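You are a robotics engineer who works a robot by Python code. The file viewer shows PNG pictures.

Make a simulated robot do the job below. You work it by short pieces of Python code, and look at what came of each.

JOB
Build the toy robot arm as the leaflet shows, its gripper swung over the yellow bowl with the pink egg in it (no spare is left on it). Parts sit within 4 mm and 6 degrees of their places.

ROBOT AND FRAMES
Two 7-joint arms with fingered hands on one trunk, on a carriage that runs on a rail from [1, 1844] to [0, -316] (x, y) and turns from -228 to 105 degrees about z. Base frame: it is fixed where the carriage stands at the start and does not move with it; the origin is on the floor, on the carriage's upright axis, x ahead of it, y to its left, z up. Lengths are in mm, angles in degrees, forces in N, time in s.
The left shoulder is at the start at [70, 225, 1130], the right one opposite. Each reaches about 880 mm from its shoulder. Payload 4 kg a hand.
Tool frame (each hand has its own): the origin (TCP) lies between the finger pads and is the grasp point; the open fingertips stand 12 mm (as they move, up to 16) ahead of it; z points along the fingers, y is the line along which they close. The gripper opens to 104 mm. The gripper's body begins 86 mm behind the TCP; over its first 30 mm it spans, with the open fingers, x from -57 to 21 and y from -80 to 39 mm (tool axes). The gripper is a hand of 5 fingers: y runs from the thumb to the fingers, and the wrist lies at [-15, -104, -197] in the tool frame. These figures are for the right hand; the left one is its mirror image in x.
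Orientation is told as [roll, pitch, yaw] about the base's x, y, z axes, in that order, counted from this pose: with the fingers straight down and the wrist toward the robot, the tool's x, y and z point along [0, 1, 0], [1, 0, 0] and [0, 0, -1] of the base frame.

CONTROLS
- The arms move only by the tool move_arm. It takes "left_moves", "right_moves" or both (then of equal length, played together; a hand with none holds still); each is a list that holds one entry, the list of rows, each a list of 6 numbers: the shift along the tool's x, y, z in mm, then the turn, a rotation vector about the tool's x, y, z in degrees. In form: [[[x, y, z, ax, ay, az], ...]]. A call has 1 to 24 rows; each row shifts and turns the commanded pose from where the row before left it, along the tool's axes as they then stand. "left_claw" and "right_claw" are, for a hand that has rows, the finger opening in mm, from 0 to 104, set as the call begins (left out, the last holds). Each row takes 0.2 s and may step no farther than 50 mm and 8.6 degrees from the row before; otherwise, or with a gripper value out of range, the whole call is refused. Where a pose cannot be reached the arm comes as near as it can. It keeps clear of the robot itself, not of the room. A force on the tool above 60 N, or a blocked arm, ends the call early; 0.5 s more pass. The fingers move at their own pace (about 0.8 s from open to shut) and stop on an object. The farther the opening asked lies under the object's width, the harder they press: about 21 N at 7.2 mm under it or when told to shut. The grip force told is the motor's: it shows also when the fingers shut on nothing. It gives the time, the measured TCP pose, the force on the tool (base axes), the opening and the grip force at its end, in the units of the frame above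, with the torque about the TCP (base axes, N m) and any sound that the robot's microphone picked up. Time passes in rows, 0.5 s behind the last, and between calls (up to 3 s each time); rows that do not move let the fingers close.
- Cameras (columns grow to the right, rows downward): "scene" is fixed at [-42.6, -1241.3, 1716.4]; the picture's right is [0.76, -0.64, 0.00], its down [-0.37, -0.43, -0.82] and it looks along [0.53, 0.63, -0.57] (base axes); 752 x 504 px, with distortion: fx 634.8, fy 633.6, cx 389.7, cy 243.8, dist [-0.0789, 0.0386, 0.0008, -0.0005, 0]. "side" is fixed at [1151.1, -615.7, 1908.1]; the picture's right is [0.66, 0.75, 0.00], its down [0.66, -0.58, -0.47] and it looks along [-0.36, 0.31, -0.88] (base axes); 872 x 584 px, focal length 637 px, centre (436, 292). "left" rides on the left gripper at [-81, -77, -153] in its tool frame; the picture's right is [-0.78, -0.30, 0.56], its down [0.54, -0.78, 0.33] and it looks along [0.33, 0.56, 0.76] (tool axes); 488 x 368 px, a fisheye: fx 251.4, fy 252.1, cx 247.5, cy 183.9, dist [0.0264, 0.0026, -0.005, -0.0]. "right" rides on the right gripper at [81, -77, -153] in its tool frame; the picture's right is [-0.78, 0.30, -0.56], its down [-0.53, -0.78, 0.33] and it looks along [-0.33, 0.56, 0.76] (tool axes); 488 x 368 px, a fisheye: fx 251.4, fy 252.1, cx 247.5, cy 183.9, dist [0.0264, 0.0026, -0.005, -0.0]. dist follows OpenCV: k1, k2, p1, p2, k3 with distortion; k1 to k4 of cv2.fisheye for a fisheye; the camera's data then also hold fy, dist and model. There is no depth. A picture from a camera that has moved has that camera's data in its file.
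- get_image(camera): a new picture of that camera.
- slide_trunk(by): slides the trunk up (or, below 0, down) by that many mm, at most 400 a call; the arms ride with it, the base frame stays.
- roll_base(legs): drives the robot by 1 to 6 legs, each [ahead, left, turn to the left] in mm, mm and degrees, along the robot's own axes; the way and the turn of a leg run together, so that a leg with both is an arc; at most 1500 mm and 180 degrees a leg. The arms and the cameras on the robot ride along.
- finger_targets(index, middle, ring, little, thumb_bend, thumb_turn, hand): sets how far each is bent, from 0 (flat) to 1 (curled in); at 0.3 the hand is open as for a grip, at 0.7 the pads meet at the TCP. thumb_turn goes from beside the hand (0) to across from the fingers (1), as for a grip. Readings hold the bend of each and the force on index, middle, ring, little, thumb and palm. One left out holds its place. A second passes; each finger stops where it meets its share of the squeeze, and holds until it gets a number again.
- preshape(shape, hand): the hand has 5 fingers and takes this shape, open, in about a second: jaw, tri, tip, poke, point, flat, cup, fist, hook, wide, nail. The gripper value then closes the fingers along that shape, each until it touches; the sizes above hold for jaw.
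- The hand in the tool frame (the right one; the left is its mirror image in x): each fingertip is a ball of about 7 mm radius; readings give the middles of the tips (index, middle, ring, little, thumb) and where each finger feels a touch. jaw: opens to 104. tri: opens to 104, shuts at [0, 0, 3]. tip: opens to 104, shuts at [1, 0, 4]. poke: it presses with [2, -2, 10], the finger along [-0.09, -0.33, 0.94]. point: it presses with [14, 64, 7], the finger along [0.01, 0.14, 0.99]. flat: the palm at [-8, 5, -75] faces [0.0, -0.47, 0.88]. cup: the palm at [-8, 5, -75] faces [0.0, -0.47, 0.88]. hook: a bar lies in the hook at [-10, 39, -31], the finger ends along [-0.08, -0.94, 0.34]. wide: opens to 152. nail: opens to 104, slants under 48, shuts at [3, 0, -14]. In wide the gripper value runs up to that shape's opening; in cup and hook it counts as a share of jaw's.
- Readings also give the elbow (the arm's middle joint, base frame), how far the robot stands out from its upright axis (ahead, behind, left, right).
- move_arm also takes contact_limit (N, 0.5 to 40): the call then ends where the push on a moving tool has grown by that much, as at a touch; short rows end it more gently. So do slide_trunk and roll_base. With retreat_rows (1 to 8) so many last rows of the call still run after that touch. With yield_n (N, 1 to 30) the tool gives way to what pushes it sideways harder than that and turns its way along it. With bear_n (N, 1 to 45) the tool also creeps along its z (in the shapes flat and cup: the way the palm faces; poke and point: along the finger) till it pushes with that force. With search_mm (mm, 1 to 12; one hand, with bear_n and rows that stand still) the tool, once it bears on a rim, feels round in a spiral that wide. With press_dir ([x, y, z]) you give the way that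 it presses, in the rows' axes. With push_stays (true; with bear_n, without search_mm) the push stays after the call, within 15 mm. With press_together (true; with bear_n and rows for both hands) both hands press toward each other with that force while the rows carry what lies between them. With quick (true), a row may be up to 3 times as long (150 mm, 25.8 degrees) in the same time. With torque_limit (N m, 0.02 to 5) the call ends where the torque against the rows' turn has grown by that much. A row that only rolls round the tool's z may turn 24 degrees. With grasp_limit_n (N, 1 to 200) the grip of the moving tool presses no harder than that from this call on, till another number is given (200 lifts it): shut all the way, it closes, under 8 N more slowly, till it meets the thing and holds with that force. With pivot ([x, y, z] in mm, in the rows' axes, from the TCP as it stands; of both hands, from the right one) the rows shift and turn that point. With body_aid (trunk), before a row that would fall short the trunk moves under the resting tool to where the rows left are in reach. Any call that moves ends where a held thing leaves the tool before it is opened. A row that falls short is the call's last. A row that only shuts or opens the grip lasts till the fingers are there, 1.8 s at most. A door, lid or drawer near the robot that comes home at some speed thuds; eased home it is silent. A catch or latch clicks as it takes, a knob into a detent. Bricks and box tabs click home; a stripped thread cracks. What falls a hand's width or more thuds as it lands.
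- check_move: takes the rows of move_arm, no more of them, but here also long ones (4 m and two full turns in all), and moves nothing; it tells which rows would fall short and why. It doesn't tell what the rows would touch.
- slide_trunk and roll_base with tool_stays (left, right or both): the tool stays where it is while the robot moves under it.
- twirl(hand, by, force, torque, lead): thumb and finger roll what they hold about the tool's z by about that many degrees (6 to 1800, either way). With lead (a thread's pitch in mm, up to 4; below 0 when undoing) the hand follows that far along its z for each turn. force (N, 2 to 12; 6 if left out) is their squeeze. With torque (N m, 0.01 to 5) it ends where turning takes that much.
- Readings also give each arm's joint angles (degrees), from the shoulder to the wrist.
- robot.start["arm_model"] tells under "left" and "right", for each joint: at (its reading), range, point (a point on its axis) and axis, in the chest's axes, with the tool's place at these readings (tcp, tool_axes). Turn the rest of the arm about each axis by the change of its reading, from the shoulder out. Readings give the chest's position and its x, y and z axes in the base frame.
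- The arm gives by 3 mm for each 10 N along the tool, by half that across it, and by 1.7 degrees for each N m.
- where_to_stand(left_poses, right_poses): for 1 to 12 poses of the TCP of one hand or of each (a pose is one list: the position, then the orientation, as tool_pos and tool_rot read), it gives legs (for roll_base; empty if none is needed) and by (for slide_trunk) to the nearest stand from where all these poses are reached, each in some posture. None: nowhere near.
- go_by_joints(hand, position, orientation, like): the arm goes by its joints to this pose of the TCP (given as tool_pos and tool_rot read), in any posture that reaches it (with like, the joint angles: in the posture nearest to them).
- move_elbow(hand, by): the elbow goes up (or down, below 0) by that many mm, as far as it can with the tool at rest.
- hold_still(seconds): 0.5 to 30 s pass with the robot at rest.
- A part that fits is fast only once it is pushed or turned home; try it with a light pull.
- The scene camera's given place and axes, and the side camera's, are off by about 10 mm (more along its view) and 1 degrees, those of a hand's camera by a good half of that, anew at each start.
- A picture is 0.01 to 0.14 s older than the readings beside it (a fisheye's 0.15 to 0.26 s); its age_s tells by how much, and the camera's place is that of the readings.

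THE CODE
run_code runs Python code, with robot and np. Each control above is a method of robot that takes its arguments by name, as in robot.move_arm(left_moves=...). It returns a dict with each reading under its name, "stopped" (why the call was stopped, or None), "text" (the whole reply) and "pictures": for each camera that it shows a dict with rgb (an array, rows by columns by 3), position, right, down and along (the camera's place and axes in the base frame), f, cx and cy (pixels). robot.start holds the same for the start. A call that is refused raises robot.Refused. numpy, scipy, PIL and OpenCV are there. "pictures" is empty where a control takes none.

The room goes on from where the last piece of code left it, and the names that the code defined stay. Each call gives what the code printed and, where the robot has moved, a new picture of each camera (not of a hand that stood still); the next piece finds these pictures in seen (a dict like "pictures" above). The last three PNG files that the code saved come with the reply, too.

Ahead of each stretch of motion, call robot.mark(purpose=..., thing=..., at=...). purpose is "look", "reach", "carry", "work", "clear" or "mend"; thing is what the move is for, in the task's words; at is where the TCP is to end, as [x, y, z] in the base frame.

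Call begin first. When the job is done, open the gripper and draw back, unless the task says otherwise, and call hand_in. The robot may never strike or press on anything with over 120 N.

Request:
begin()

```text
The code runs in /workdir/runs/start0.
time: 0.0
left_tool_pos: [614.6, -27.6, 1194.8]
left_tool_rot: [0.1, 0.0, 0.1]
left_ft_force: [0.1, -0.4, 0.3]
left_moment: [-0.04, 0.01, 0.01]
left_grip_width: 103.8
left_gripper_force: 0.1
left_shape: jaw
left_bend: [0.3, 0.3, 0.3, 0.3, 0.3, 0.97]
left_finger forces: [0.0, 0.1, 0.1, 0.0, 0.0, 0.0]
left_fingertips: [[-5.0, 57.7, 3.0], [11.4, 59.2, 4.2], [28.5, 59.6, 0.5], [42.6, 56.3, -18.6], [0.5, -58.5, 1.9]]
left_joint angles: [95.5, -1.6, -46.0, 69.9, 40.8, -112.8, 48.0]
left_elbow: [407.0, 199.4, 1175.5]
right_tool_pos: [293.3, -445.3, 1012.3]
right_tool_rot: [0.0, 0.0, 0.1]
right_ft_force: [0.3, 0.9, -0.1]
right_moment: [0.01, 0.02, -0.02]
right_grip_width: 103.5
right_gripper_force: 0.0
right_shape: jaw
right_bend: [0.3, 0.3, 0.3, 0.3, 0.3, 0.97]
right_finger forces: [0.0, 0.1, 0.0, 0.1, 0.0, 0.0]
right_fingertips: [[6.0, 58.3, 3.3], [-11.1, 58.4, 3.7], [-27.3, 59.6, -0.5], [-43.4, 57.4, -18.5], [0.3, -58.8, 2.2]]
right_joint angles: [-30.8, 54.5, 75.8, 137.9, 84.5, -102.2, 13.4]
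right_elbow: [-17.0, -512.2, 970.0]
trunk travel left (down, up): [-625.0, 315.0]
robot x, y, heading: [2.4, -1.4, -0.4]
stands out: [690.0, 228.0, 2064.0, 580.0]
chest position: [-0.0, -1.0, 1130.1]
chest axes: [[1.0, 0.0, 0.0], [0.0, 1.0, 0.0], [0.0, 0.0, 1.0]]
at 0 s; pictures: scene, right, left, side
```

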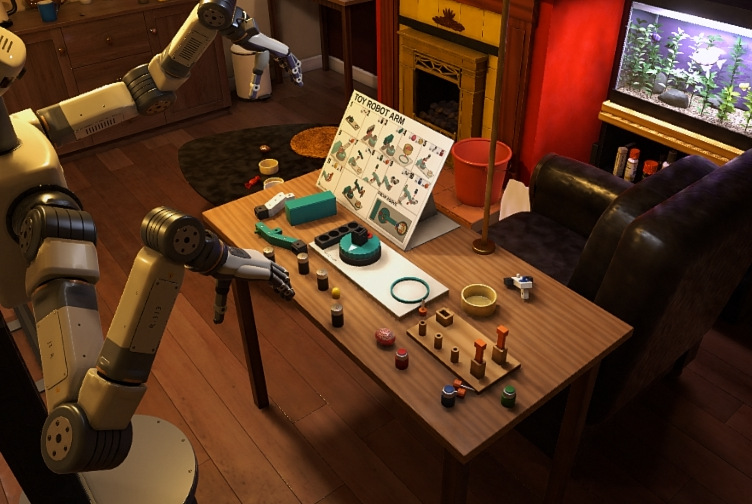

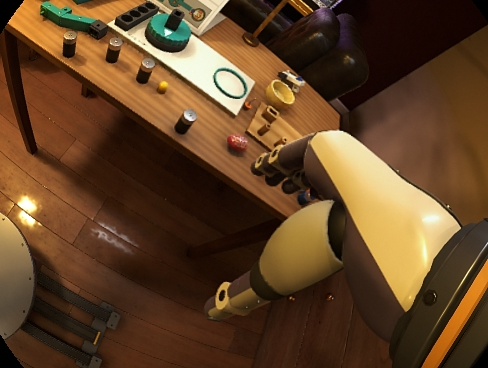

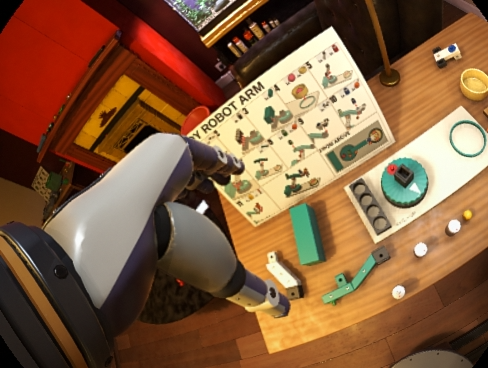

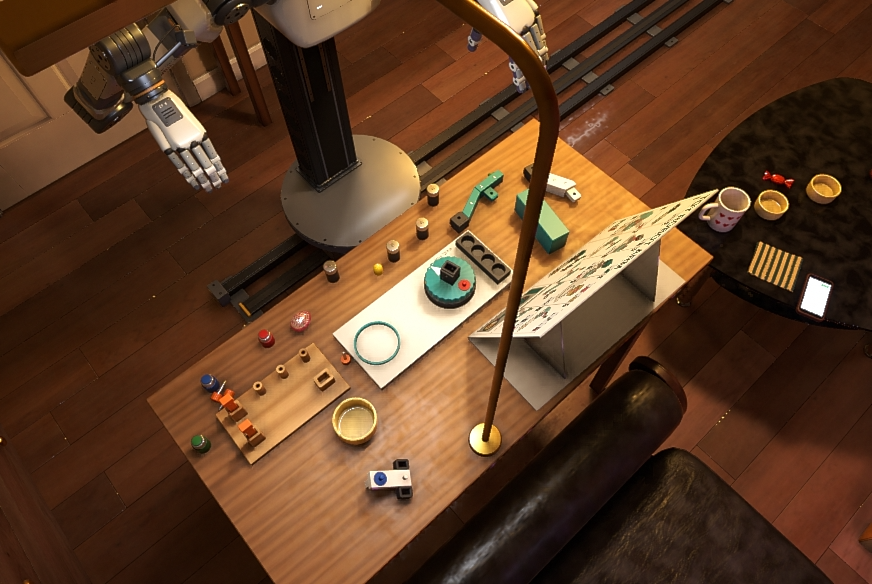

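```python
from PIL import Image
import cv2, os
print(robot.start.keys())
P=robot.start['pictures']
for k,v in P.items():
    print(k,{a:(b if a!='rgb' else b.shape) for a,b in v.items()})
print(robot.start['arm_model'])
def crop(pic,x0,y0,x1,y1,s,name,rot=0):
    im=Image.fromarray(pic['rgb'] if isinstance(pic,dict) else pic).crop((x0,y0,x1,y1)).resize((int((x1-x0)*s),int((y1-y0)*s)),Image.LANCZOS)
    if rot: im=im.rotate(rot,expand=True,resample=Image.BICUBIC)
    im.save(name)
crop(P['scene'],305,80,465,260,6,'a.png')
crop(P['left'],175,15,405,235,5,'b.png')
crop(P['scene'],230,170,560,420,4,'c.png')
print(os.getcwd(), os.listdir('.'))
```

```text
dict_keys(['stopped', 'text', 'time', 'left_tool_pos', 'left_tool_rot', 'left_ft_force', 'left_moment', 'left_grip_width', 'left_gripper_force', 'left_shape', 'left_bend', 'left_finger forces', 'left_fingertips', 'left_joint angles', 'left_elbow', 'right_tool_pos', 'right_tool_rot', 'right_ft_force', 'right_moment', 'right_grip_width', 'right_gripper_force', 'right_shape', 'right_bend', 'right_finger forces', 'right_fingertips', 'right_joint angles', 'right_elbow', 'trunk travel left (down, up)', 'robot x, y, heading', 'stands out', 'chest position', 'chest axes', 'pictures', 'arm_model'])
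scene {'position': array([  -42.6, -1241.3,  1716.4]), 'right': array([ 0.7645, -0.6446,  0.    ]), 'down': array([-0.3668, -0.4349, -0.8224]), 'along': array([ 0.5301,  0.6287, -0.5689]), 'f': 634.8, 'cx': 389.7, 'cy': 243.8, 'fy': 633.6, 'dist': array([-0.0789,  0.0386,  0.0008, -0.0005,  0.    ]), 'model': 'radial', 'age_s': 0.117, 'rgb': (504, 752, 3)}
right {'position': array([ 216.1, -365.4, 1165.3]), 'right': array([ 0.2967, -0.7765,  0.5559]), 'down': array([-0.7762, -0.5351, -0.3335]), 'along': array([ 0.5564, -0.3325, -0.7615]), 'f': 251.4, 'cx': 247.5, 'cy': 183.9, 'fy': 252.1, 'dist': array([ 0.0264,  0.0026, -0.005 , -0.    ]), 'model': 'fisheye', 'age_s': 0.172, 'rgb': (368, 488, 3)}
left {'position': array([ 538.8, -110.2, 1347. ]), 'right': array([-0.295 , -0.7765, -0.5569]), 'down': array([-0.7776,  0.5338, -0.3324]), 'along': array([ 0.5553,  0.3349, -0.7612]), 'f': 251.4, 'cx': 247.5, 'cy': 183.9, 'fy': 252.1, 'dist': array([ 0.0264,  0.0026, -0.005 , -0.    ]), 'model': 'fisheye', 'age_s': 0.21, 'rgb': (368, 488, 3)}
side {'position': array([1151.1, -615.7, 1908.1]), 'right': array([0.6584, 0.7527, 0.    ]), 'down': array([ 0.663 , -0.58  , -0.4734]), 'along': array([-0.3563,  0.3117, -0.8809]), 'f': 636.8, 'cx': 436.0, 'cy': 292.0, 'age_s': 0.098, 'rgb': (584, 872, 3)}
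{'left': {'at': [95.46, -1.57, -46.0, 69.91, 40.82, -112.76, 47.97], 'range': [[-66.0, 170.0], [-23.0, 147.0], [-147.0, 147.0], [2.0, 144.0], [-164.0, 164.0], [-115.0, 115.0], [-172.0, 172.0]], 'point': [[70.0, 155.0, 0.0], [70.0, 225.0, 0.0], [171.5, 222.2, 9.7], [406.6, 201.3, 46.2], [452.6, 135.6, 112.9], [509.4, -13.4, 260.9], [542.5, -13.4, 217.0]], 'axis': [[0.0, -1.0, 0.0], [-0.0952, 0.0, 0.9955], [-0.9951, 0.0274, -0.0952], [0.0496, -0.6944, -0.7179], [-0.2612, 0.6848, -0.6804], [-0.5926, -0.6701, -0.4469], [-0.6016, -0.0007, 0.7988]], 'slides': [False, False, False, False, False, False, False], 'tcp': [613.9, -28.3, 63.7], 'tool_axes': [[-0.001, 1.0, 0.0001], [1.0, 0.001, -0.0002], [-0.0002, 0.0001, -1.0]]}, 'right': {'at': [-30.77, 54.47, 75.81, 137.88, 84.46, -102.18, 13.36], 'range': [[-66.0, 170.0], [-23.0, 147.0], [-147.0, 147.0], [2.0, 144.0], [-164.0, 164.0], [-115.0, 115.0], [-172.0, 172.0]], 'point': [[70.0, -155.0, 0.0], [70.0, -225.0, 0.0], [39.7, -308.0, -50.9], [-18.8, -513.0, -158.7], [51.1, -509.1, -81.4], [188.7, -460.0, 79.9], [221.8, -460.0, 36.0]], 'axis': [[0.0, -1.0, 0.0], [-0.8593, 0.0, 0.5115], [-0.2972, -0.8138, -0.4993], [-0.731, -0.1425, 0.6674], [0.6325, 0.2258, 0.741], [0.1845, -0.973, 0.139], [0.6019, 0.0001, -0.7986]], 'slides': [False, False, False, False, False, False, False], 'tcp': [293.2, -445.0, -117.4], 'tool_axes': [[0.0, 1.0, 0.0001], [1.0, 0.0, 0.0001], [0.0001, 0.0001, -1.0]]}}
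/workdir/runs/start0 ['now.json', '.link', '.new', 'a.png', '.mark', 'c.png', '.shown', 'printed.txt', 'pics', 'b.png']
at 0 s; pictures: a.png, b.png, c.png
```

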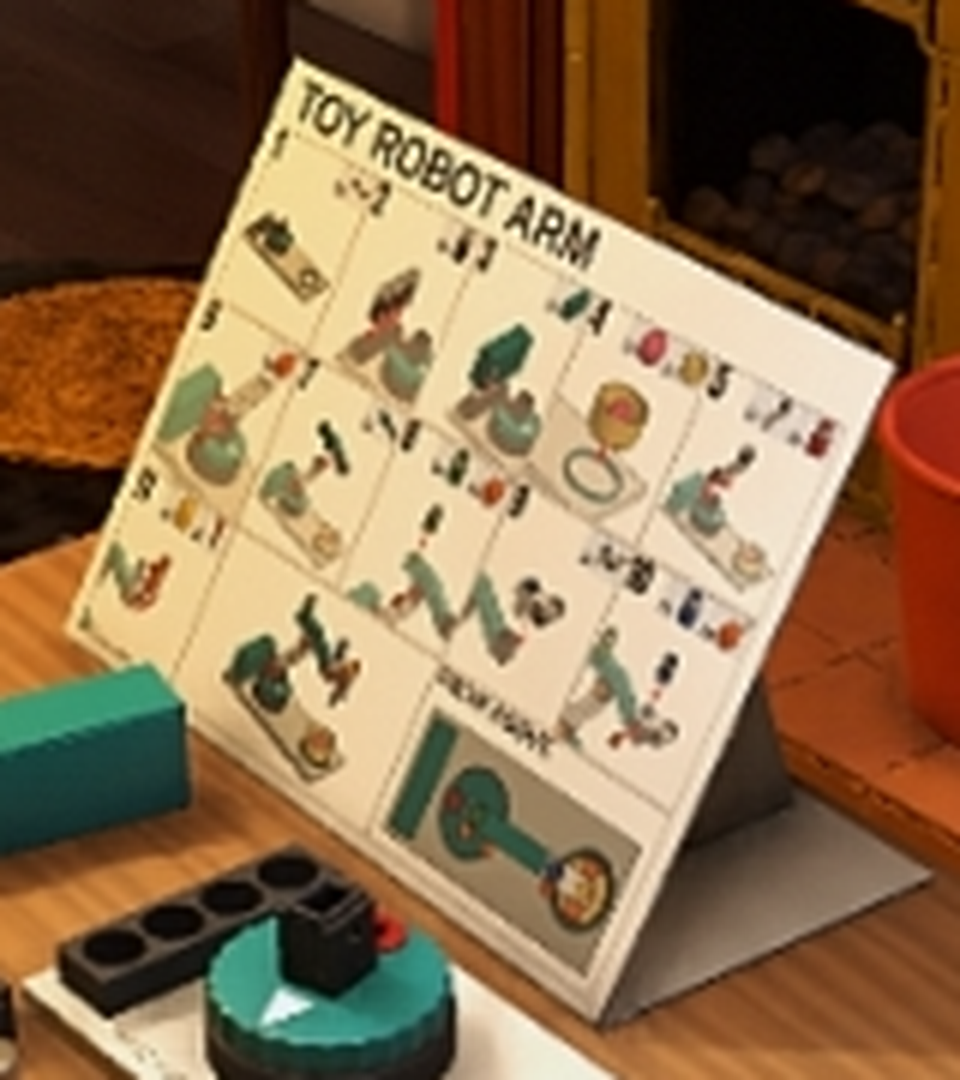

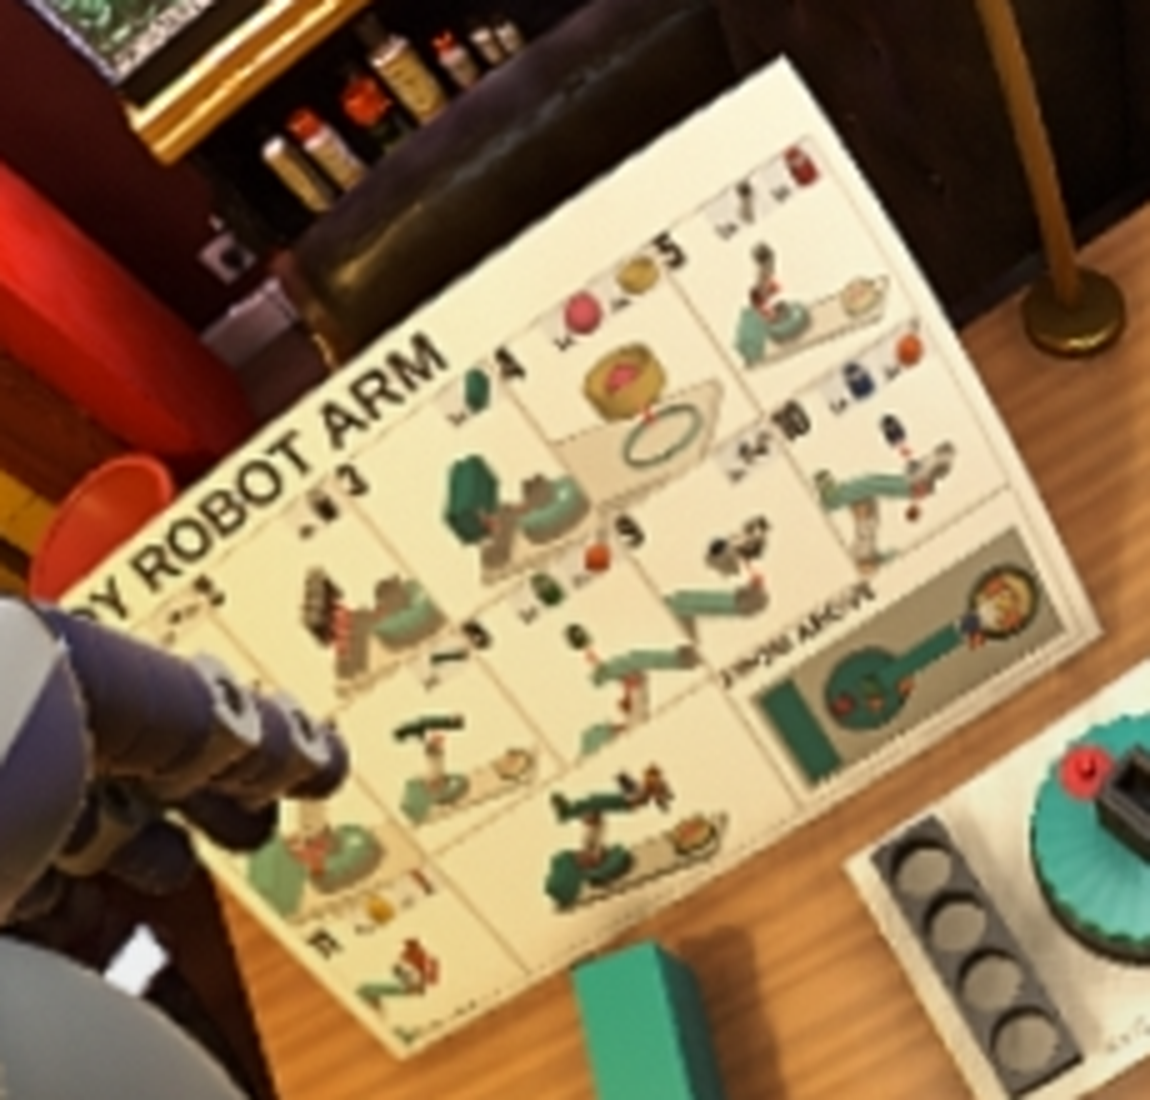

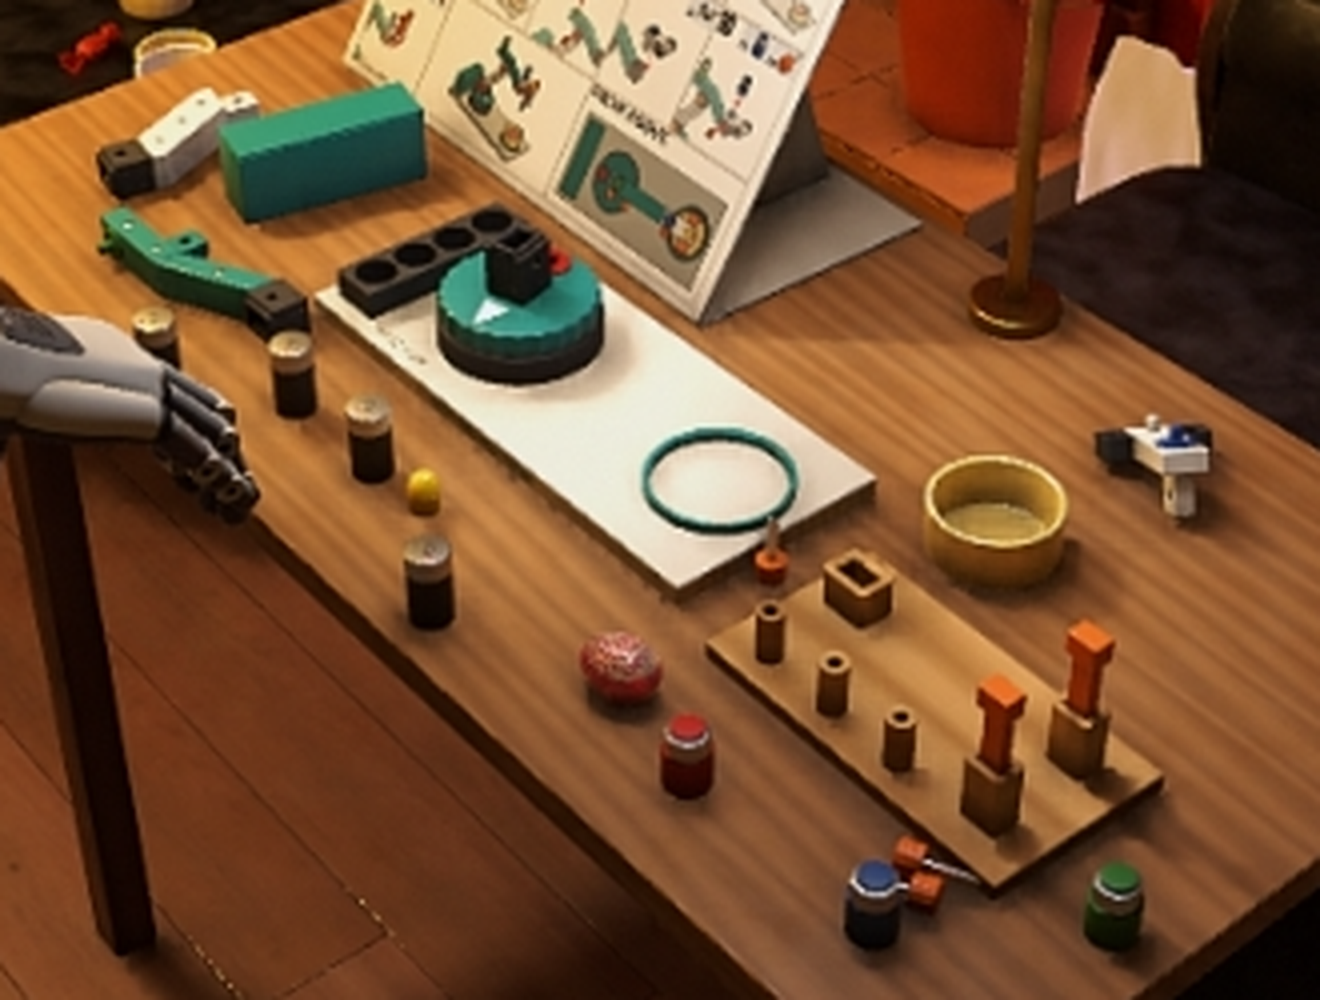

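```python
crop(P['side'],140,290,440,520,4.5,'a.png')
crop(P['side'],310,150,600,340,4.5,'b.png')
crop(P['left'],250,140,488,330,5,'c.png')
print(os.listdir('pics'))
```

```text
['001_scene.png', '001_right.png', '000_scene.png', '000_left.json', '001_right.json', '000_left.png', '000_scene.json', '001_side.png', '001_side.json', '000_right.png', '001_left.png', '001_left.json', '000_side.json', '001_scene.json', '000_right.json', '000_side.png']
at 0 s; pictures: a.png, b.png, c.png
```

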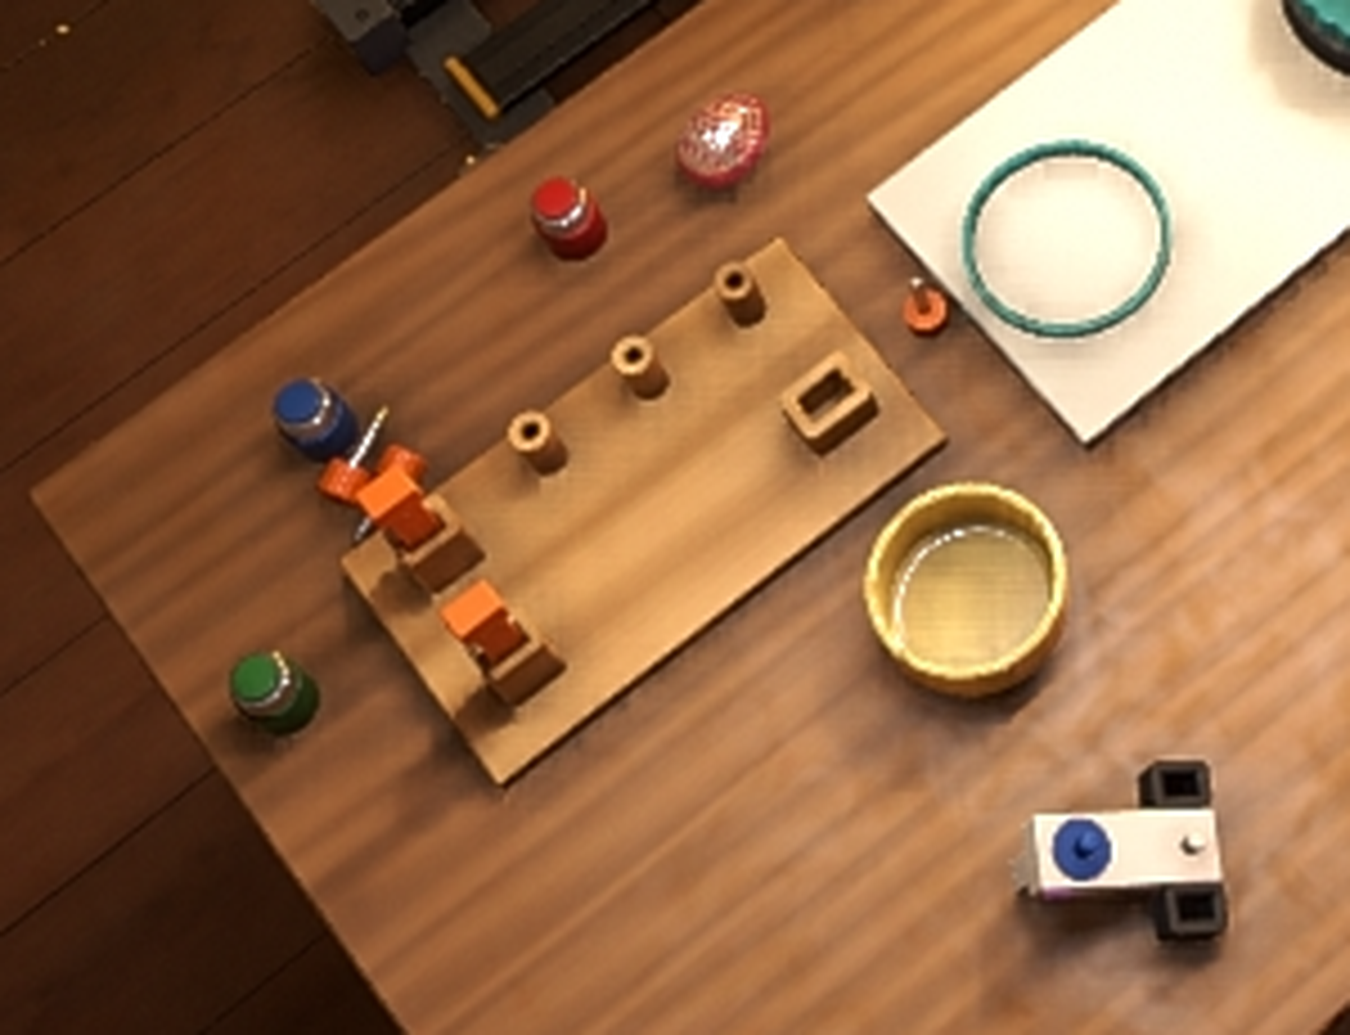

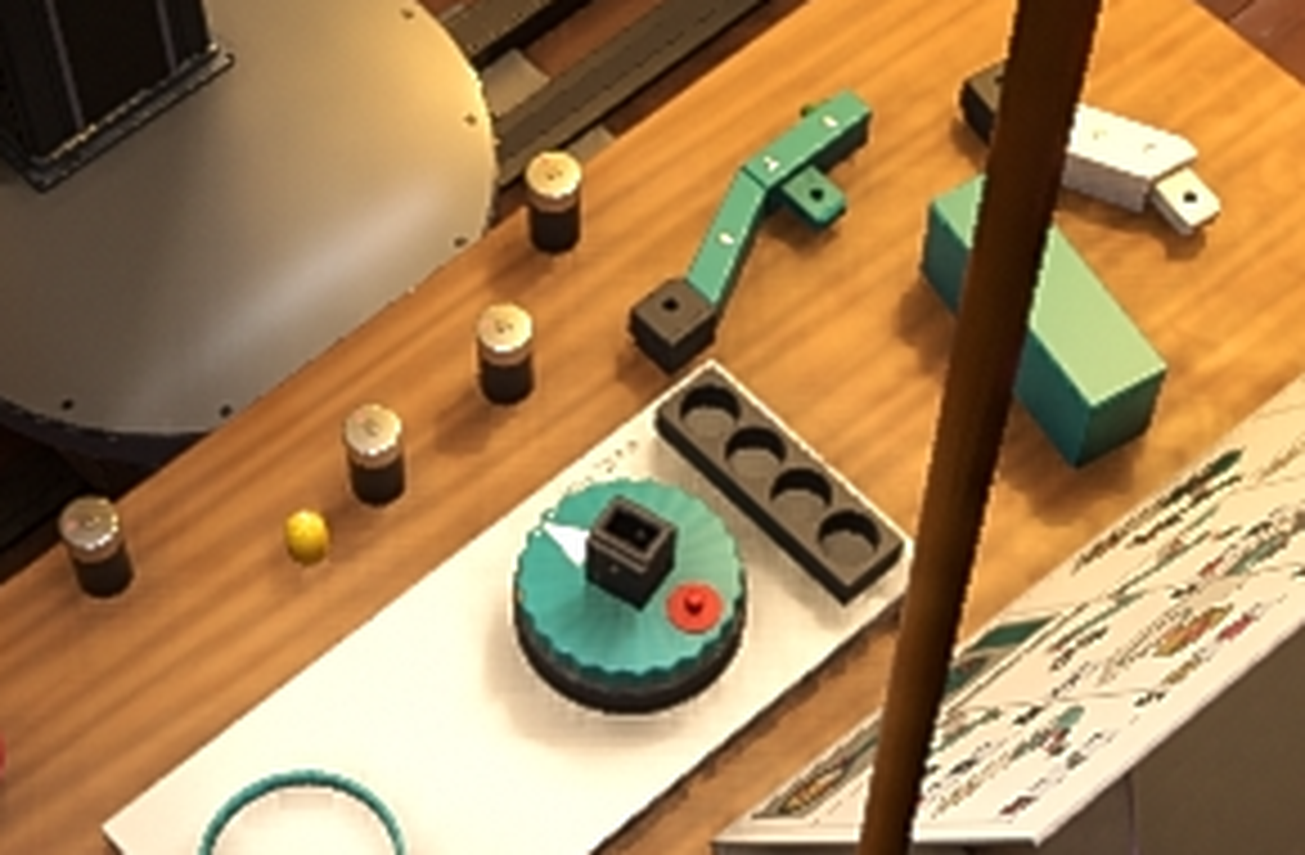

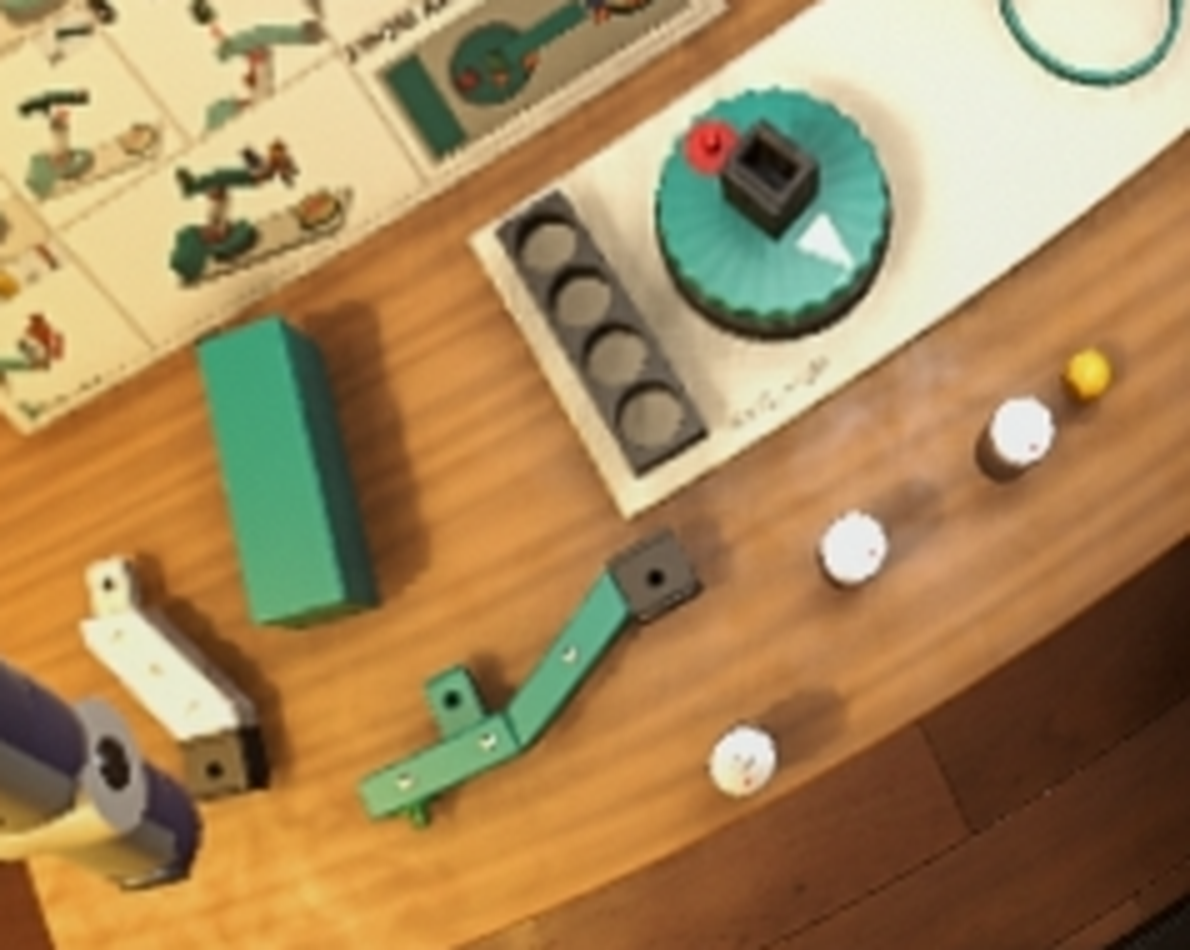

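```python
from scipy.spatial.transform import Rotation as Rot
from scipy.optimize import least_squares
np.set_printoptions(precision=2,suppress=True,linewidth=150)
def camR(c): 
    R=np.array([c['right'],c['down'],c['along']],float)
    U,_,Vt=np.linalg.svd(R); return U@Vt
def proj(c,X):
    X=np.atleast_2d(np.array(X,float))
    p=(X-np.array(c['position']))@camR(c).T
    fx=c['f'];fy=c.get('fy',fx)
    m=c.get('model')
    if m=='fisheye':
        r=np.hypot(p[:,0],p[:,1]); th=np.arctan2(r,p[:,2]); k=c['dist']
        td=th*(1+k[0]*th**2+k[1]*th**4+k[2]*th**6+k[3]*th**8)
        s=td/np.maximum(r,1e-9); x=p[:,0]*s;y=p[:,1]*s
    else:
        x=p[:,0]/p[:,2];y=p[:,1]/p[:,2]
        if m=='radial':
            k1,k2,p1,p2,k3=c['dist'];r2=x*x+y*y;d=1+k1*r2+k2*r2**2+k3*r2**3
            x,y=x*d+2*p1*x*y+p2*(r2+2*x*x),y*d+p1*(r2+2*y*y)+2*p2*x*y
    return np.stack([fx*x+c['cx'],fy*y+c['cy']],1)
def ray(c,uv):
    uv=np.atleast_2d(np.array(uv,float))
    fx=c['f'];fy=c.get('fy',fx);m=c.get('model')
    x=(uv[:,0]-c['cx'])/fx;y=(uv[:,1]-c['cy'])/fy
    if m=='fisheye':
        td=np.hypot(x,y);th=td.copy();k=c['dist']
        for _ in range(15): th=td/(1+k[0]*th**2+k[1]*th**4+k[2]*th**6+k[3]*th**8)
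        s=np.sin(th)/np.maximum(td,1e-9); d=np.stack([x*s,y*s,np.cos(th)],1)
    else:
        if m=='radial':
            k1,k2,p1,p2,k3=c['dist'];x0,y0=x.copy(),y.copy()
            for _ in range(15):
                r2=x*x+y*y;dd=1+k1*r2+k2*r2**2+k3*r2**3
                x,y=(x0-(2*p1*x*y+p2*(r2+2*x*x)))/dd,(y0-(p1*(r2+2*y*y)+2*p2*x*y))/dd
        d=np.stack([x,y,np.ones_like(x)],1);d/=np.linalg.norm(d,axis=1)[:,None]
    return d@camR(c)
def onz(c,uv,z):
    d=ray(c,uv);o=np.array(c['position'],float)
    X=o+d*((z-o[2])/d[:,2])[:,None]
    return X[0] if len(X)==1 else X
def tri(*obs):
    A=np.zeros((3,3));b=np.zeros(3)
    for c,uv in obs:
        d=ray(c,uv)[0];M=np.eye(3)-np.outer(d,d);A+=M;b+=M@np.array(c['position'])
    X=np.linalg.solve(A,b)
    r=least_squares(lambda X:np.concatenate([proj(c,X)[0]-uv for c,uv in obs]),X)
    return r.x,r.fun
def avg(cam,n=6):
    ims=[robot.get_image(camera=cam)['pictures'][cam] for _ in range(n)]
    c=dict(ims[-1]);c['rgb']=np.clip(np.mean([i['rgb'].astype(float) for i in ims],0)+.5,0,255).astype(np.uint8);return c
r=robot.get_image(camera='side');print(r.keys(), r['text'])
S0={k:avg(k) for k in ['scene','side','left','right']}
for k in S0: print(k,S0[k]['position'],S0[k]['along'], np.abs(S0[k]['rgb'].astype(float)-P[k]['rgb']).mean())
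sc,sd,lf,rt=S0['scene'],S0['side'],S0['left'],S0['right']
print('plate corner near right',tri((sc,(399.5,316.5)),(sd,(333,334)),(rt,(236,113))))
print('plate corner far right',tri((sc,(448.7,290.5)),(sd,(381.5,388))))
print('plate corner near left',tri((sc,(308.5,243.5)),(sd,(468,230)),(lf,(375.5,243))))
print('table corner',tri((sc,(463,458)),(sd,(147,400))))
print('leaflet TR',tri((sc,(454,140)),(sd,(541,336)),(lf,(331.5,26))))
print('leaflet BR',tri((sc,(405,250)),(sd,(469,338)),(lf,(395,142))))
print('leaflet TL',tri((sc,(354.5,89.5)),(sd,(718,190))))
print('leaflet BL',tri((sc,(316,185)),(lf,(255.5,227))))
print('lamp',tri((sc,(483.5,245)),(sd,(485,439)),(lf,(390,78))))
```

```text
dict_keys(['stopped', 'text', 'taken', 'pictures']) taken
scene [  -42.6 -1241.3  1716.4] [ 0.53  0.63 -0.57] 0.608588736913205
side [1151.1 -615.7 1908.1] [-0.36  0.31 -0.88] 0.6273040509404717
left [ 538.8 -110.2 1347. ] [ 0.56  0.33 -0.76] 3.6890554466619148
right [ 216.1 -365.4 1165.3] [ 0.56 -0.33 -0.76] 0.8424729745782846
plate corner near right (array([ 643.52, -439.43,  790.35]), array([-6.32,  0.46, -2.16,  5.15,  0.73, -3.85]))
plate corner far right (array([ 792.32, -438.47,  796.69]), array([-6.91, -3.23, -1.85,  5.63]))
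plate corner near left (array([638.13, -90.17, 805.54]), array([-6.45, -0.18, -4.07,  2.58, -4.16, -4.22]))
table corner (array([ 509.48, -776.49,  760.27]), array([-5.09, -1.82, -1.93,  5.07]))
leaflet TR (array([ 964.19, -255.95, 1052.58]), array([-8.7 , -0.11, -4.11,  5.47, -5.96, -2.45]))
leaflet BR (array([ 817.29, -251.17,  791.27]), array([-7.72, -0.35, -4.42,  4.24, -5.41, -3.41]))
leaflet TL (array([ 977.53,  142.79, 1073.28]), array([-4.73, -4.26, -0.69,  3.56]))
leaflet BL (array([827.5 , 152.93, 792.59]), array([-5.72,  2.55, -0.83, -5.67]))
lamp (array([ 981.31, -362.73,  794.16]), array([-9.11, -0.88, -4.33,  5.32, -5.61, -2.59]))
at 0 s; pictures: none, as the robot has not moved
```

```python
R0=np.array([[0,1,0],[1,0,0],[0,0,-1]],float).T
def rpy2R(rpy): return Rot.from_euler('xyz',rpy,degrees=True).as_matrix()@R0
def R2rpy(R): return Rot.from_matrix(R@R0.T).as_euler('xyz',degrees=True)
ST=dict(robot.start)
def pose(h,st=None):
    st=st or ST
    return np.array(st[h+'_tool_pos'],float),rpy2R(st[h+'_tool_rot'])
# camera mounts in tool frame (as told)
MNT={}
for h in ['left','right']:
    p,R=pose(h);c=P[h]
    MNT[h]=(R.T@(np.array(c['position'])-p), camR(c)@R)
    print(h,MNT[h])
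def handcam(h,p,R,mnt=None):
    t,M=(mnt or MNT)[h];c={k:v for k,v in P[h].items() if k!='rgb'}
    c['position']=p+R@t;Rc=M@R.T;c['right'],c['down'],c['along']=Rc;return c
LC=np.array([[975,145,1065],[962,-255,1055],[817,-251,791],[827,152,792]],float)
def rectify(c,C4,W=1400,H=1075):
    u,v=np.meshgrid(np.linspace(0,1,W),np.linspace(0,1,H))
    X=(1-v[...,None])*((1-u[...,None])*C4[0]+u[...,None]*C4[1])+v[...,None]*((1-u[...,None])*C4[3]+u[...,None]*C4[2])
    uv=proj(c,X.reshape(-1,3)).reshape(H,W,2).astype(np.float32)
    return cv2.remap(c['rgb'],uv[...,0],uv[...,1],cv2.INTER_LANCZOS4)
Image.fromarray(rectify(sc,LC)).save('a.png')
Image.fromarray(rectify(lf,LC)).save('b.png')
mask=np.zeros((368,488),np.uint8)
cv2.fillPoly(mask,[np.array([[0,225],[50,220],[160,135],[190,130],[240,152],[248,175],[225,200],[245,250],[292,295],[292,320],[270,322],[215,295],[165,270],[110,340],[100,367],[0,367]])],1)
free=cv2.distanceTransform(np.pad(1-mask,1),cv2.DIST_L2,3)[1:-1,1:-1]
u,v=np.meshgrid(np.linspace(0.02,0.98,12),np.linspace(0.13,0.97,9))
G=((1-v[...,None])*((1-u[...,None])*LC[0]+u[...,None]*LC[1])+v[...,None]*((1-u[...,None])*LC[3]+u[...,None]*LC[2])).reshape(-1,3)
n=np.cross(LC[1]-LC[0],LC[3]-LC[0]);n/=np.linalg.norm(n);n*=-np.sign(n[0]);print(n)
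rng=np.random.default_rng(0);res=[]
for i in range(60000):
    p=np.array([rng.uniform(600,850),rng.uniform(-150,200),rng.uniform(900,1150)])
    rpy=np.array([rng.uniform(-35,35),rng.uniform(-60,0),rng.uniform(-50,40)])
    if (p-LC[0])@n<100: continue
    c=handcam('left',p,rpy2R(rpy));uv=proj(c,G)
    ok=(uv[:,0]>2)&(uv[:,0]<485)&(uv[:,1]>2)&(uv[:,1]<365)
    ok[ok]=free[uv[ok,1].astype(int),uv[ok,0].astype(int)]>1
    d=c['position']-G;r=np.linalg.norm(d,axis=1);q=251/r*np.sqrt(np.maximum(d@n/r,0))
    res.append((ok.mean(),q.mean(),q.min(),*p,*rpy))
res=np.array(res)
for th in [1,.95,.9,.8]:
    a=res[res[:,0]>=th];print(th);print(a[np.argsort(-a[:,1])[:4]])
d=lf['position']-G;r=np.linalg.norm(d,axis=1);print((251/r*np.sqrt(d@n/r)).mean())
```

```text
left (array([ -82.2 ,  -75.94, -152.34]), array([[-0.78, -0.3 ,  0.56],
       [ 0.53, -0.78,  0.33],
       [ 0.33,  0.56,  0.76]]))
right (array([  80.03,  -77.06, -153.  ]), array([[-0.78,  0.3 , -0.56],
       [-0.53, -0.78,  0.33],
       [-0.33,  0.56,  0.76]]))
[-0.88  0.02  0.48]
1
[[   1.      0.6     0.42  778.85  121.27 1058.84   34.67  -31.59  -46.12]
 [   1.      0.6     0.38  736.04  156.34  920.06  -27.54  -13.97    5.34]
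 [   1.      0.59    0.44  671.96   11.42 1024.51   -5.81   -9.76   26.78]
 [   1.      0.59    0.35  772.4   172.51  950.83  -29.22  -12.86    4.64]]
0.95
[[   0.95    0.68    0.49  808.5    45.94 1052.48   33.7   -20.59  -43.23]
 [   0.96    0.66    0.44  797.96  112.05 1002.74   26.86  -32.55  -41.31]
 [   0.95    0.66    0.42  823.98  108.85 1021.96   17.59  -30.73  -39.3 ]
 [   0.95    0.66    0.48  805.2    58.46 1070.58   27.15  -22.36  -31.41]]
0.9
[[   0.94    0.69    0.52  831.1     1.09 1066.56   31.73  -18.66  -41.77]
 [   0.92    0.69    0.44  849.24  -49.16 1063.5    27.7   -12.75  -32.92]
 [   0.92    0.69    0.3   797.17 -110.94  969.49   24.76  -46.45   27.19]
 [   0.93    0.69    0.46  827.62   74.58 1041.5    23.43  -26.41  -36.65]]
0.8
[[   0.82    0.82    0.37  804.3   -53.67  988.43   27.39  -57.21   15.36]
 [   0.81    0.79    0.43  794.03  -32.89 1012.21   24.3   -49.44   10.36]
 [   0.81    0.78    0.37  773.73  -52.6   948.82   19.36  -47.56   21.46]
 [   0.84    0.77    0.35  776.67  -66.03  957.25   13.01  -42.37   36.33]]
0.4116282548369447
at 0 s; pictures: a.png, b.png
```

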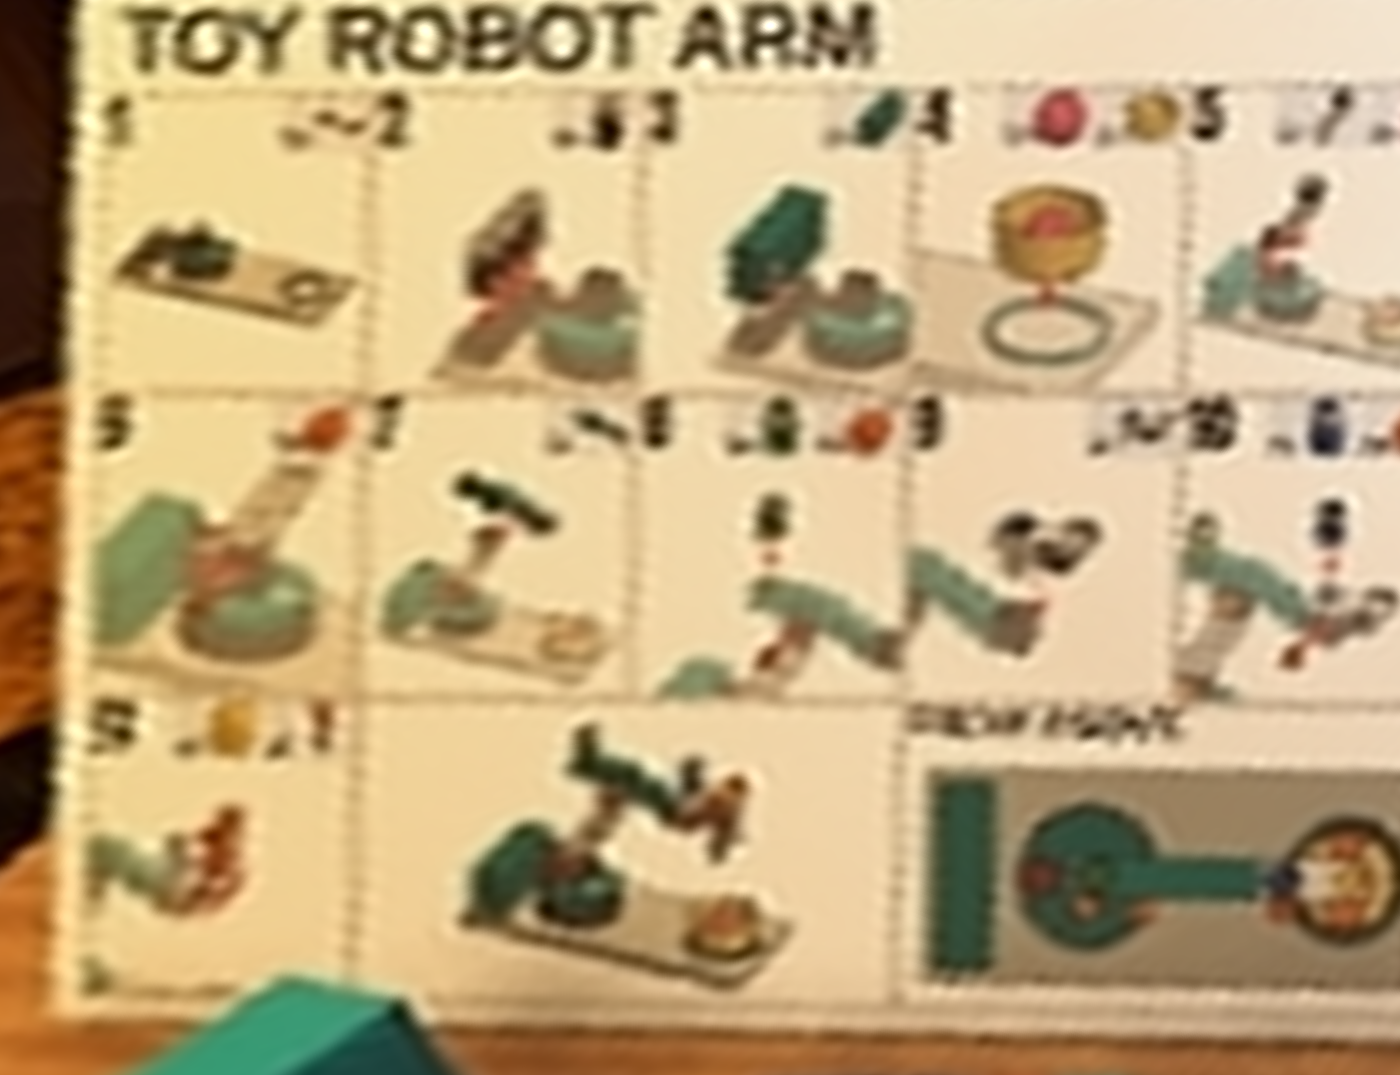

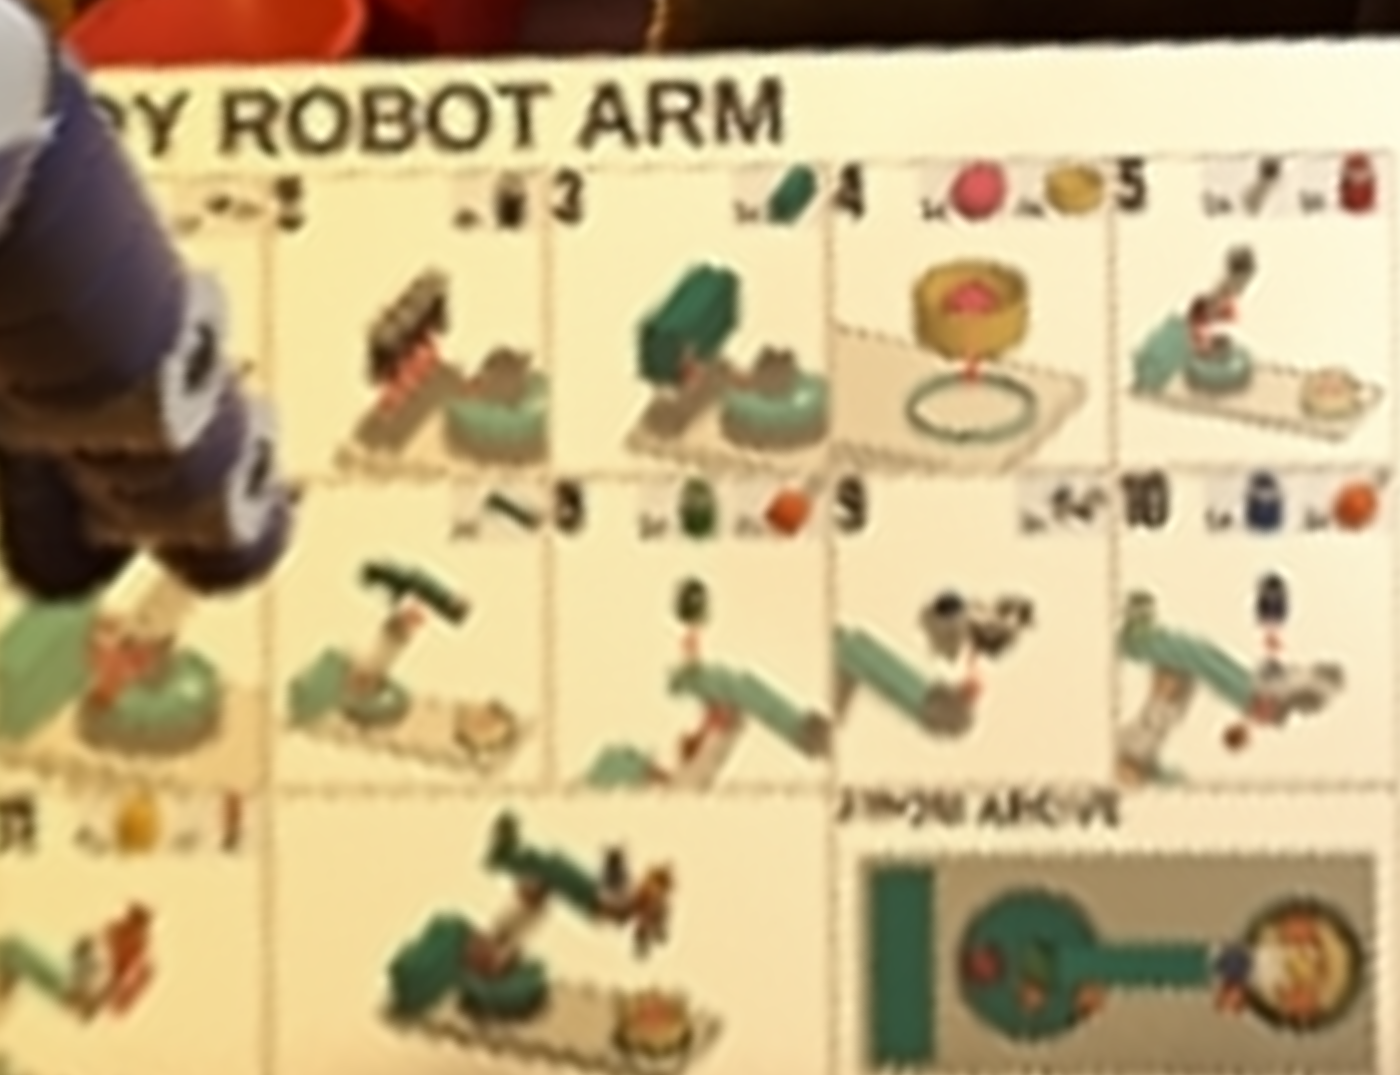

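```python
from scipy.spatial.transform import Slerp
from scipy.interpolate import CubicSpline, PchipInterpolator
from scipy.spatial.transform import RotationSpline
CMD={h:pose(h) for h in ['left','right']}
LOG=[]
def upd(r,show=True,hs=('left','right')):
    ST.update({k:v for k,v in r.items() if k!='pictures'})
    if show:
        if r.get('stopped'): print('STOPPED:',r['stopped'])
        for h in hs:
            print('t',r.get('time'),h,ST[h+'_tool_pos'],ST[h+'_tool_rot'],'F',ST[h+'_ft_force'],'M',ST[h+'_moment'],'w',ST[h+'_grip_width'],'gf',ST[h+'_gripper_force'],'ff',ST.get(h+'_finger forces'))
        for k in r:
            if 'sound' in k or 'heard' in k: print(k,r[k])
    return r
def rows_from(start,poses):
    p0,Rp=start;rows=[]
    for p,R in poses:
        rows.append([*(Rp.T@(np.array(p)-p0)),*Rot.from_matrix(Rp.T@R).as_rotvec(degrees=True)]);p0,Rp=np.array(p,float),R
    return [[float(x) for x in r] for r in rows]
def asR(x): 
    x=np.array(x,float); return x if x.shape==(3,3) else rpy2R(x)
def path(start,wps,v=40,w=7.5,blend=25,n=None,ease=True):
    # polyline through the waypoints with rounded corners, timed by v (mm a row) and w (deg a row)
    pts=[start]+[(np.array(p,float),asR(R)) for p,R in wps]
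    Ps=[];Rs=[]
    for (a,Ra),(b,Rb) in zip(pts[:-1],pts[1:]):
        rv=Rot.from_matrix(Ra.T@Rb).as_rotvec();L=max(np.linalg.norm(b-a),np.degrees(np.linalg.norm(rv))*v/w,1e-3)
        m=max(int(L),1)
        for t in np.arange(m)/m: Ps.append(a+t*(b-a));Rs.append(Ra@Rot.from_rotvec(rv*t).as_matrix())
    Ps.append(pts[-1][0]);Rs.append(pts[-1][1]);Ps=np.array(Ps);N=len(Ps)
    if len(pts)>2 and blend:
        Q=Ps.copy()
        for i in range(N):
            k=min(int(blend),i,N-1-i);Q[i]=Ps[i-k:i+k+1].mean(0)
        Ps=Q
    if n is None: n=max(int(np.ceil((N-1)/v))+(1 if ease and N>v else 0),1)
    wts=np.ones(n)
    if ease and n>=3: wts[0]=.6;wts[-1]=.4
    s=np.cumsum(wts)/wts.sum()*(N-1);out=[]
    for x in s:
        i=min(int(x),N-2);f=x-i
        out.append((Ps[i]*(1-f)+Ps[i+1]*f,Rs[i]@Rot.from_rotvec(Rot.from_matrix(Rs[i].T@Rs[i+1]).as_rotvec()*f).as_matrix()))
    return out
def run(pl,claw=None,show=True,**kw):
    # pl: {hand: list of poses}
    claw=claw or {};n=max(len(v) for v in pl.values())
    pl={h:list(v)+[v[-1]]*(n-len(v)) for h,v in pl.items()}
    k=int(np.ceil(n/24));m=int(np.ceil(n/k))
    for i in range(0,n,m):
        a=dict(kw)
        for h,v in pl.items():
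            a[h+'_moves']=[rows_from(CMD[h],v[i:i+m])]
            if claw.get(h) is not None and i==0: a[h+'_claw']=float(claw[h])
        r=robot.move_arm(**a);upd(r,show and (i+m>=n or bool(r['stopped'])),tuple(pl))
        for h,v in pl.items():
            CMD[h]=v[i:i+m][-1]
            if r['stopped'] or 'bear_n' in kw or 'yield_n' in kw: CMD[h]=pose(h)
        if r['stopped']: break
    return r
def go(h,*wps,claw=None,v=40,w=7.5,blend=25,n=None,ease=True,**kw):
    return run({h:path(CMD[h],wps,v,w,blend,n,ease)},{h:claw},**kw)
def chk(h,*wps,start=None):
    r=robot.check_move(**{h+'_moves':[rows_from(start or CMD[h],[(np.array(p,float),asR(R)) for p,R in wps])]})
    return r['text']
def score(p,rpy):
    c=handcam('left',np.array(p,float),rpy2R(rpy));uv=proj(c,G)
    ok=(uv[:,0]>2)&(uv[:,0]<485)&(uv[:,1]>2)&(uv[:,1]<365)
    ok[ok]=free[uv[ok,1].astype(int),uv[ok,0].astype(int)]>1
    d=c['position']-G;r=np.linalg.norm(d,axis=1);q=251/r*np.sqrt(np.maximum(d@n/r,0))
    return ok.mean(),q.mean(),q.min()
best=[]
for i in range(20000):
    p=np.array([rng.uniform(660,780),rng.uniform(-80,120),rng.uniform(910,1050)]);rpy=np.array([rng.uniform(-15,15),rng.uniform(-40,0),rng.uniform(-30,20)])
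    if (p-LC[0])@n<130: continue
    best.append((*score(p,rpy),*p,*rpy))
best=np.array(best)
for th in [1,.96]:
    a=best[best[:,0]>=th];print(a[np.argsort(-a[:,1])[:5]])
a=best[best[:,0]>=.98];b=a[np.argmax(a[:,1])];print(b)
print(chk('left',(b[3:6],b[6:9])))
```

```text
[[   1.      0.58    0.41  713.22   92.17 1042.84   -8.     -3.55   13.97]
 [   1.      0.57    0.44  672.73   80.52 1020.67   -9.94  -11.7    16.53]
 [   1.      0.57    0.43  675.57   21.23 1049.33   -2.52  -13.39   19.02]
 [   1.      0.57    0.42  693.62   95.57 1032.74   -9.28   -9.41    9.12]
 [   1.      0.56    0.4   708.68  100.94 1046.74  -10.9    -3.85   14.49]]
[[   0.96    0.65    0.43  763.48  107.27  981.5   -13.39  -15.91    0.76]
 [   0.96    0.63    0.41  772.05   98.6  1017.12   -8.49   -7.41    3.67]
 [   0.96    0.63    0.45  749.84   28.35 1033.05   -7.     -8.05   18.5 ]
 [   0.96    0.63    0.53  698.12   46.06  958.55  -14.24  -24.67   15.83]
 [   0.96    0.63    0.44  739.11   97.3   994.15  -10.84  -12.05    5.37]]
[  0.98   0.62   0.5  689.07  52.86 980.47 -13.15 -18.34  18.13]
every row is in reach
left fingertips at the last pose, as now bent (base frame): [[743.0, 63.0, 996.0], [740.0, 79.0, 992.0], [736.0, 96.0, 992.0], [723.0, 112.0, 1005.0], [636.0, 34.0, 959.0]]
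at 0 s; pictures: scene, side
```

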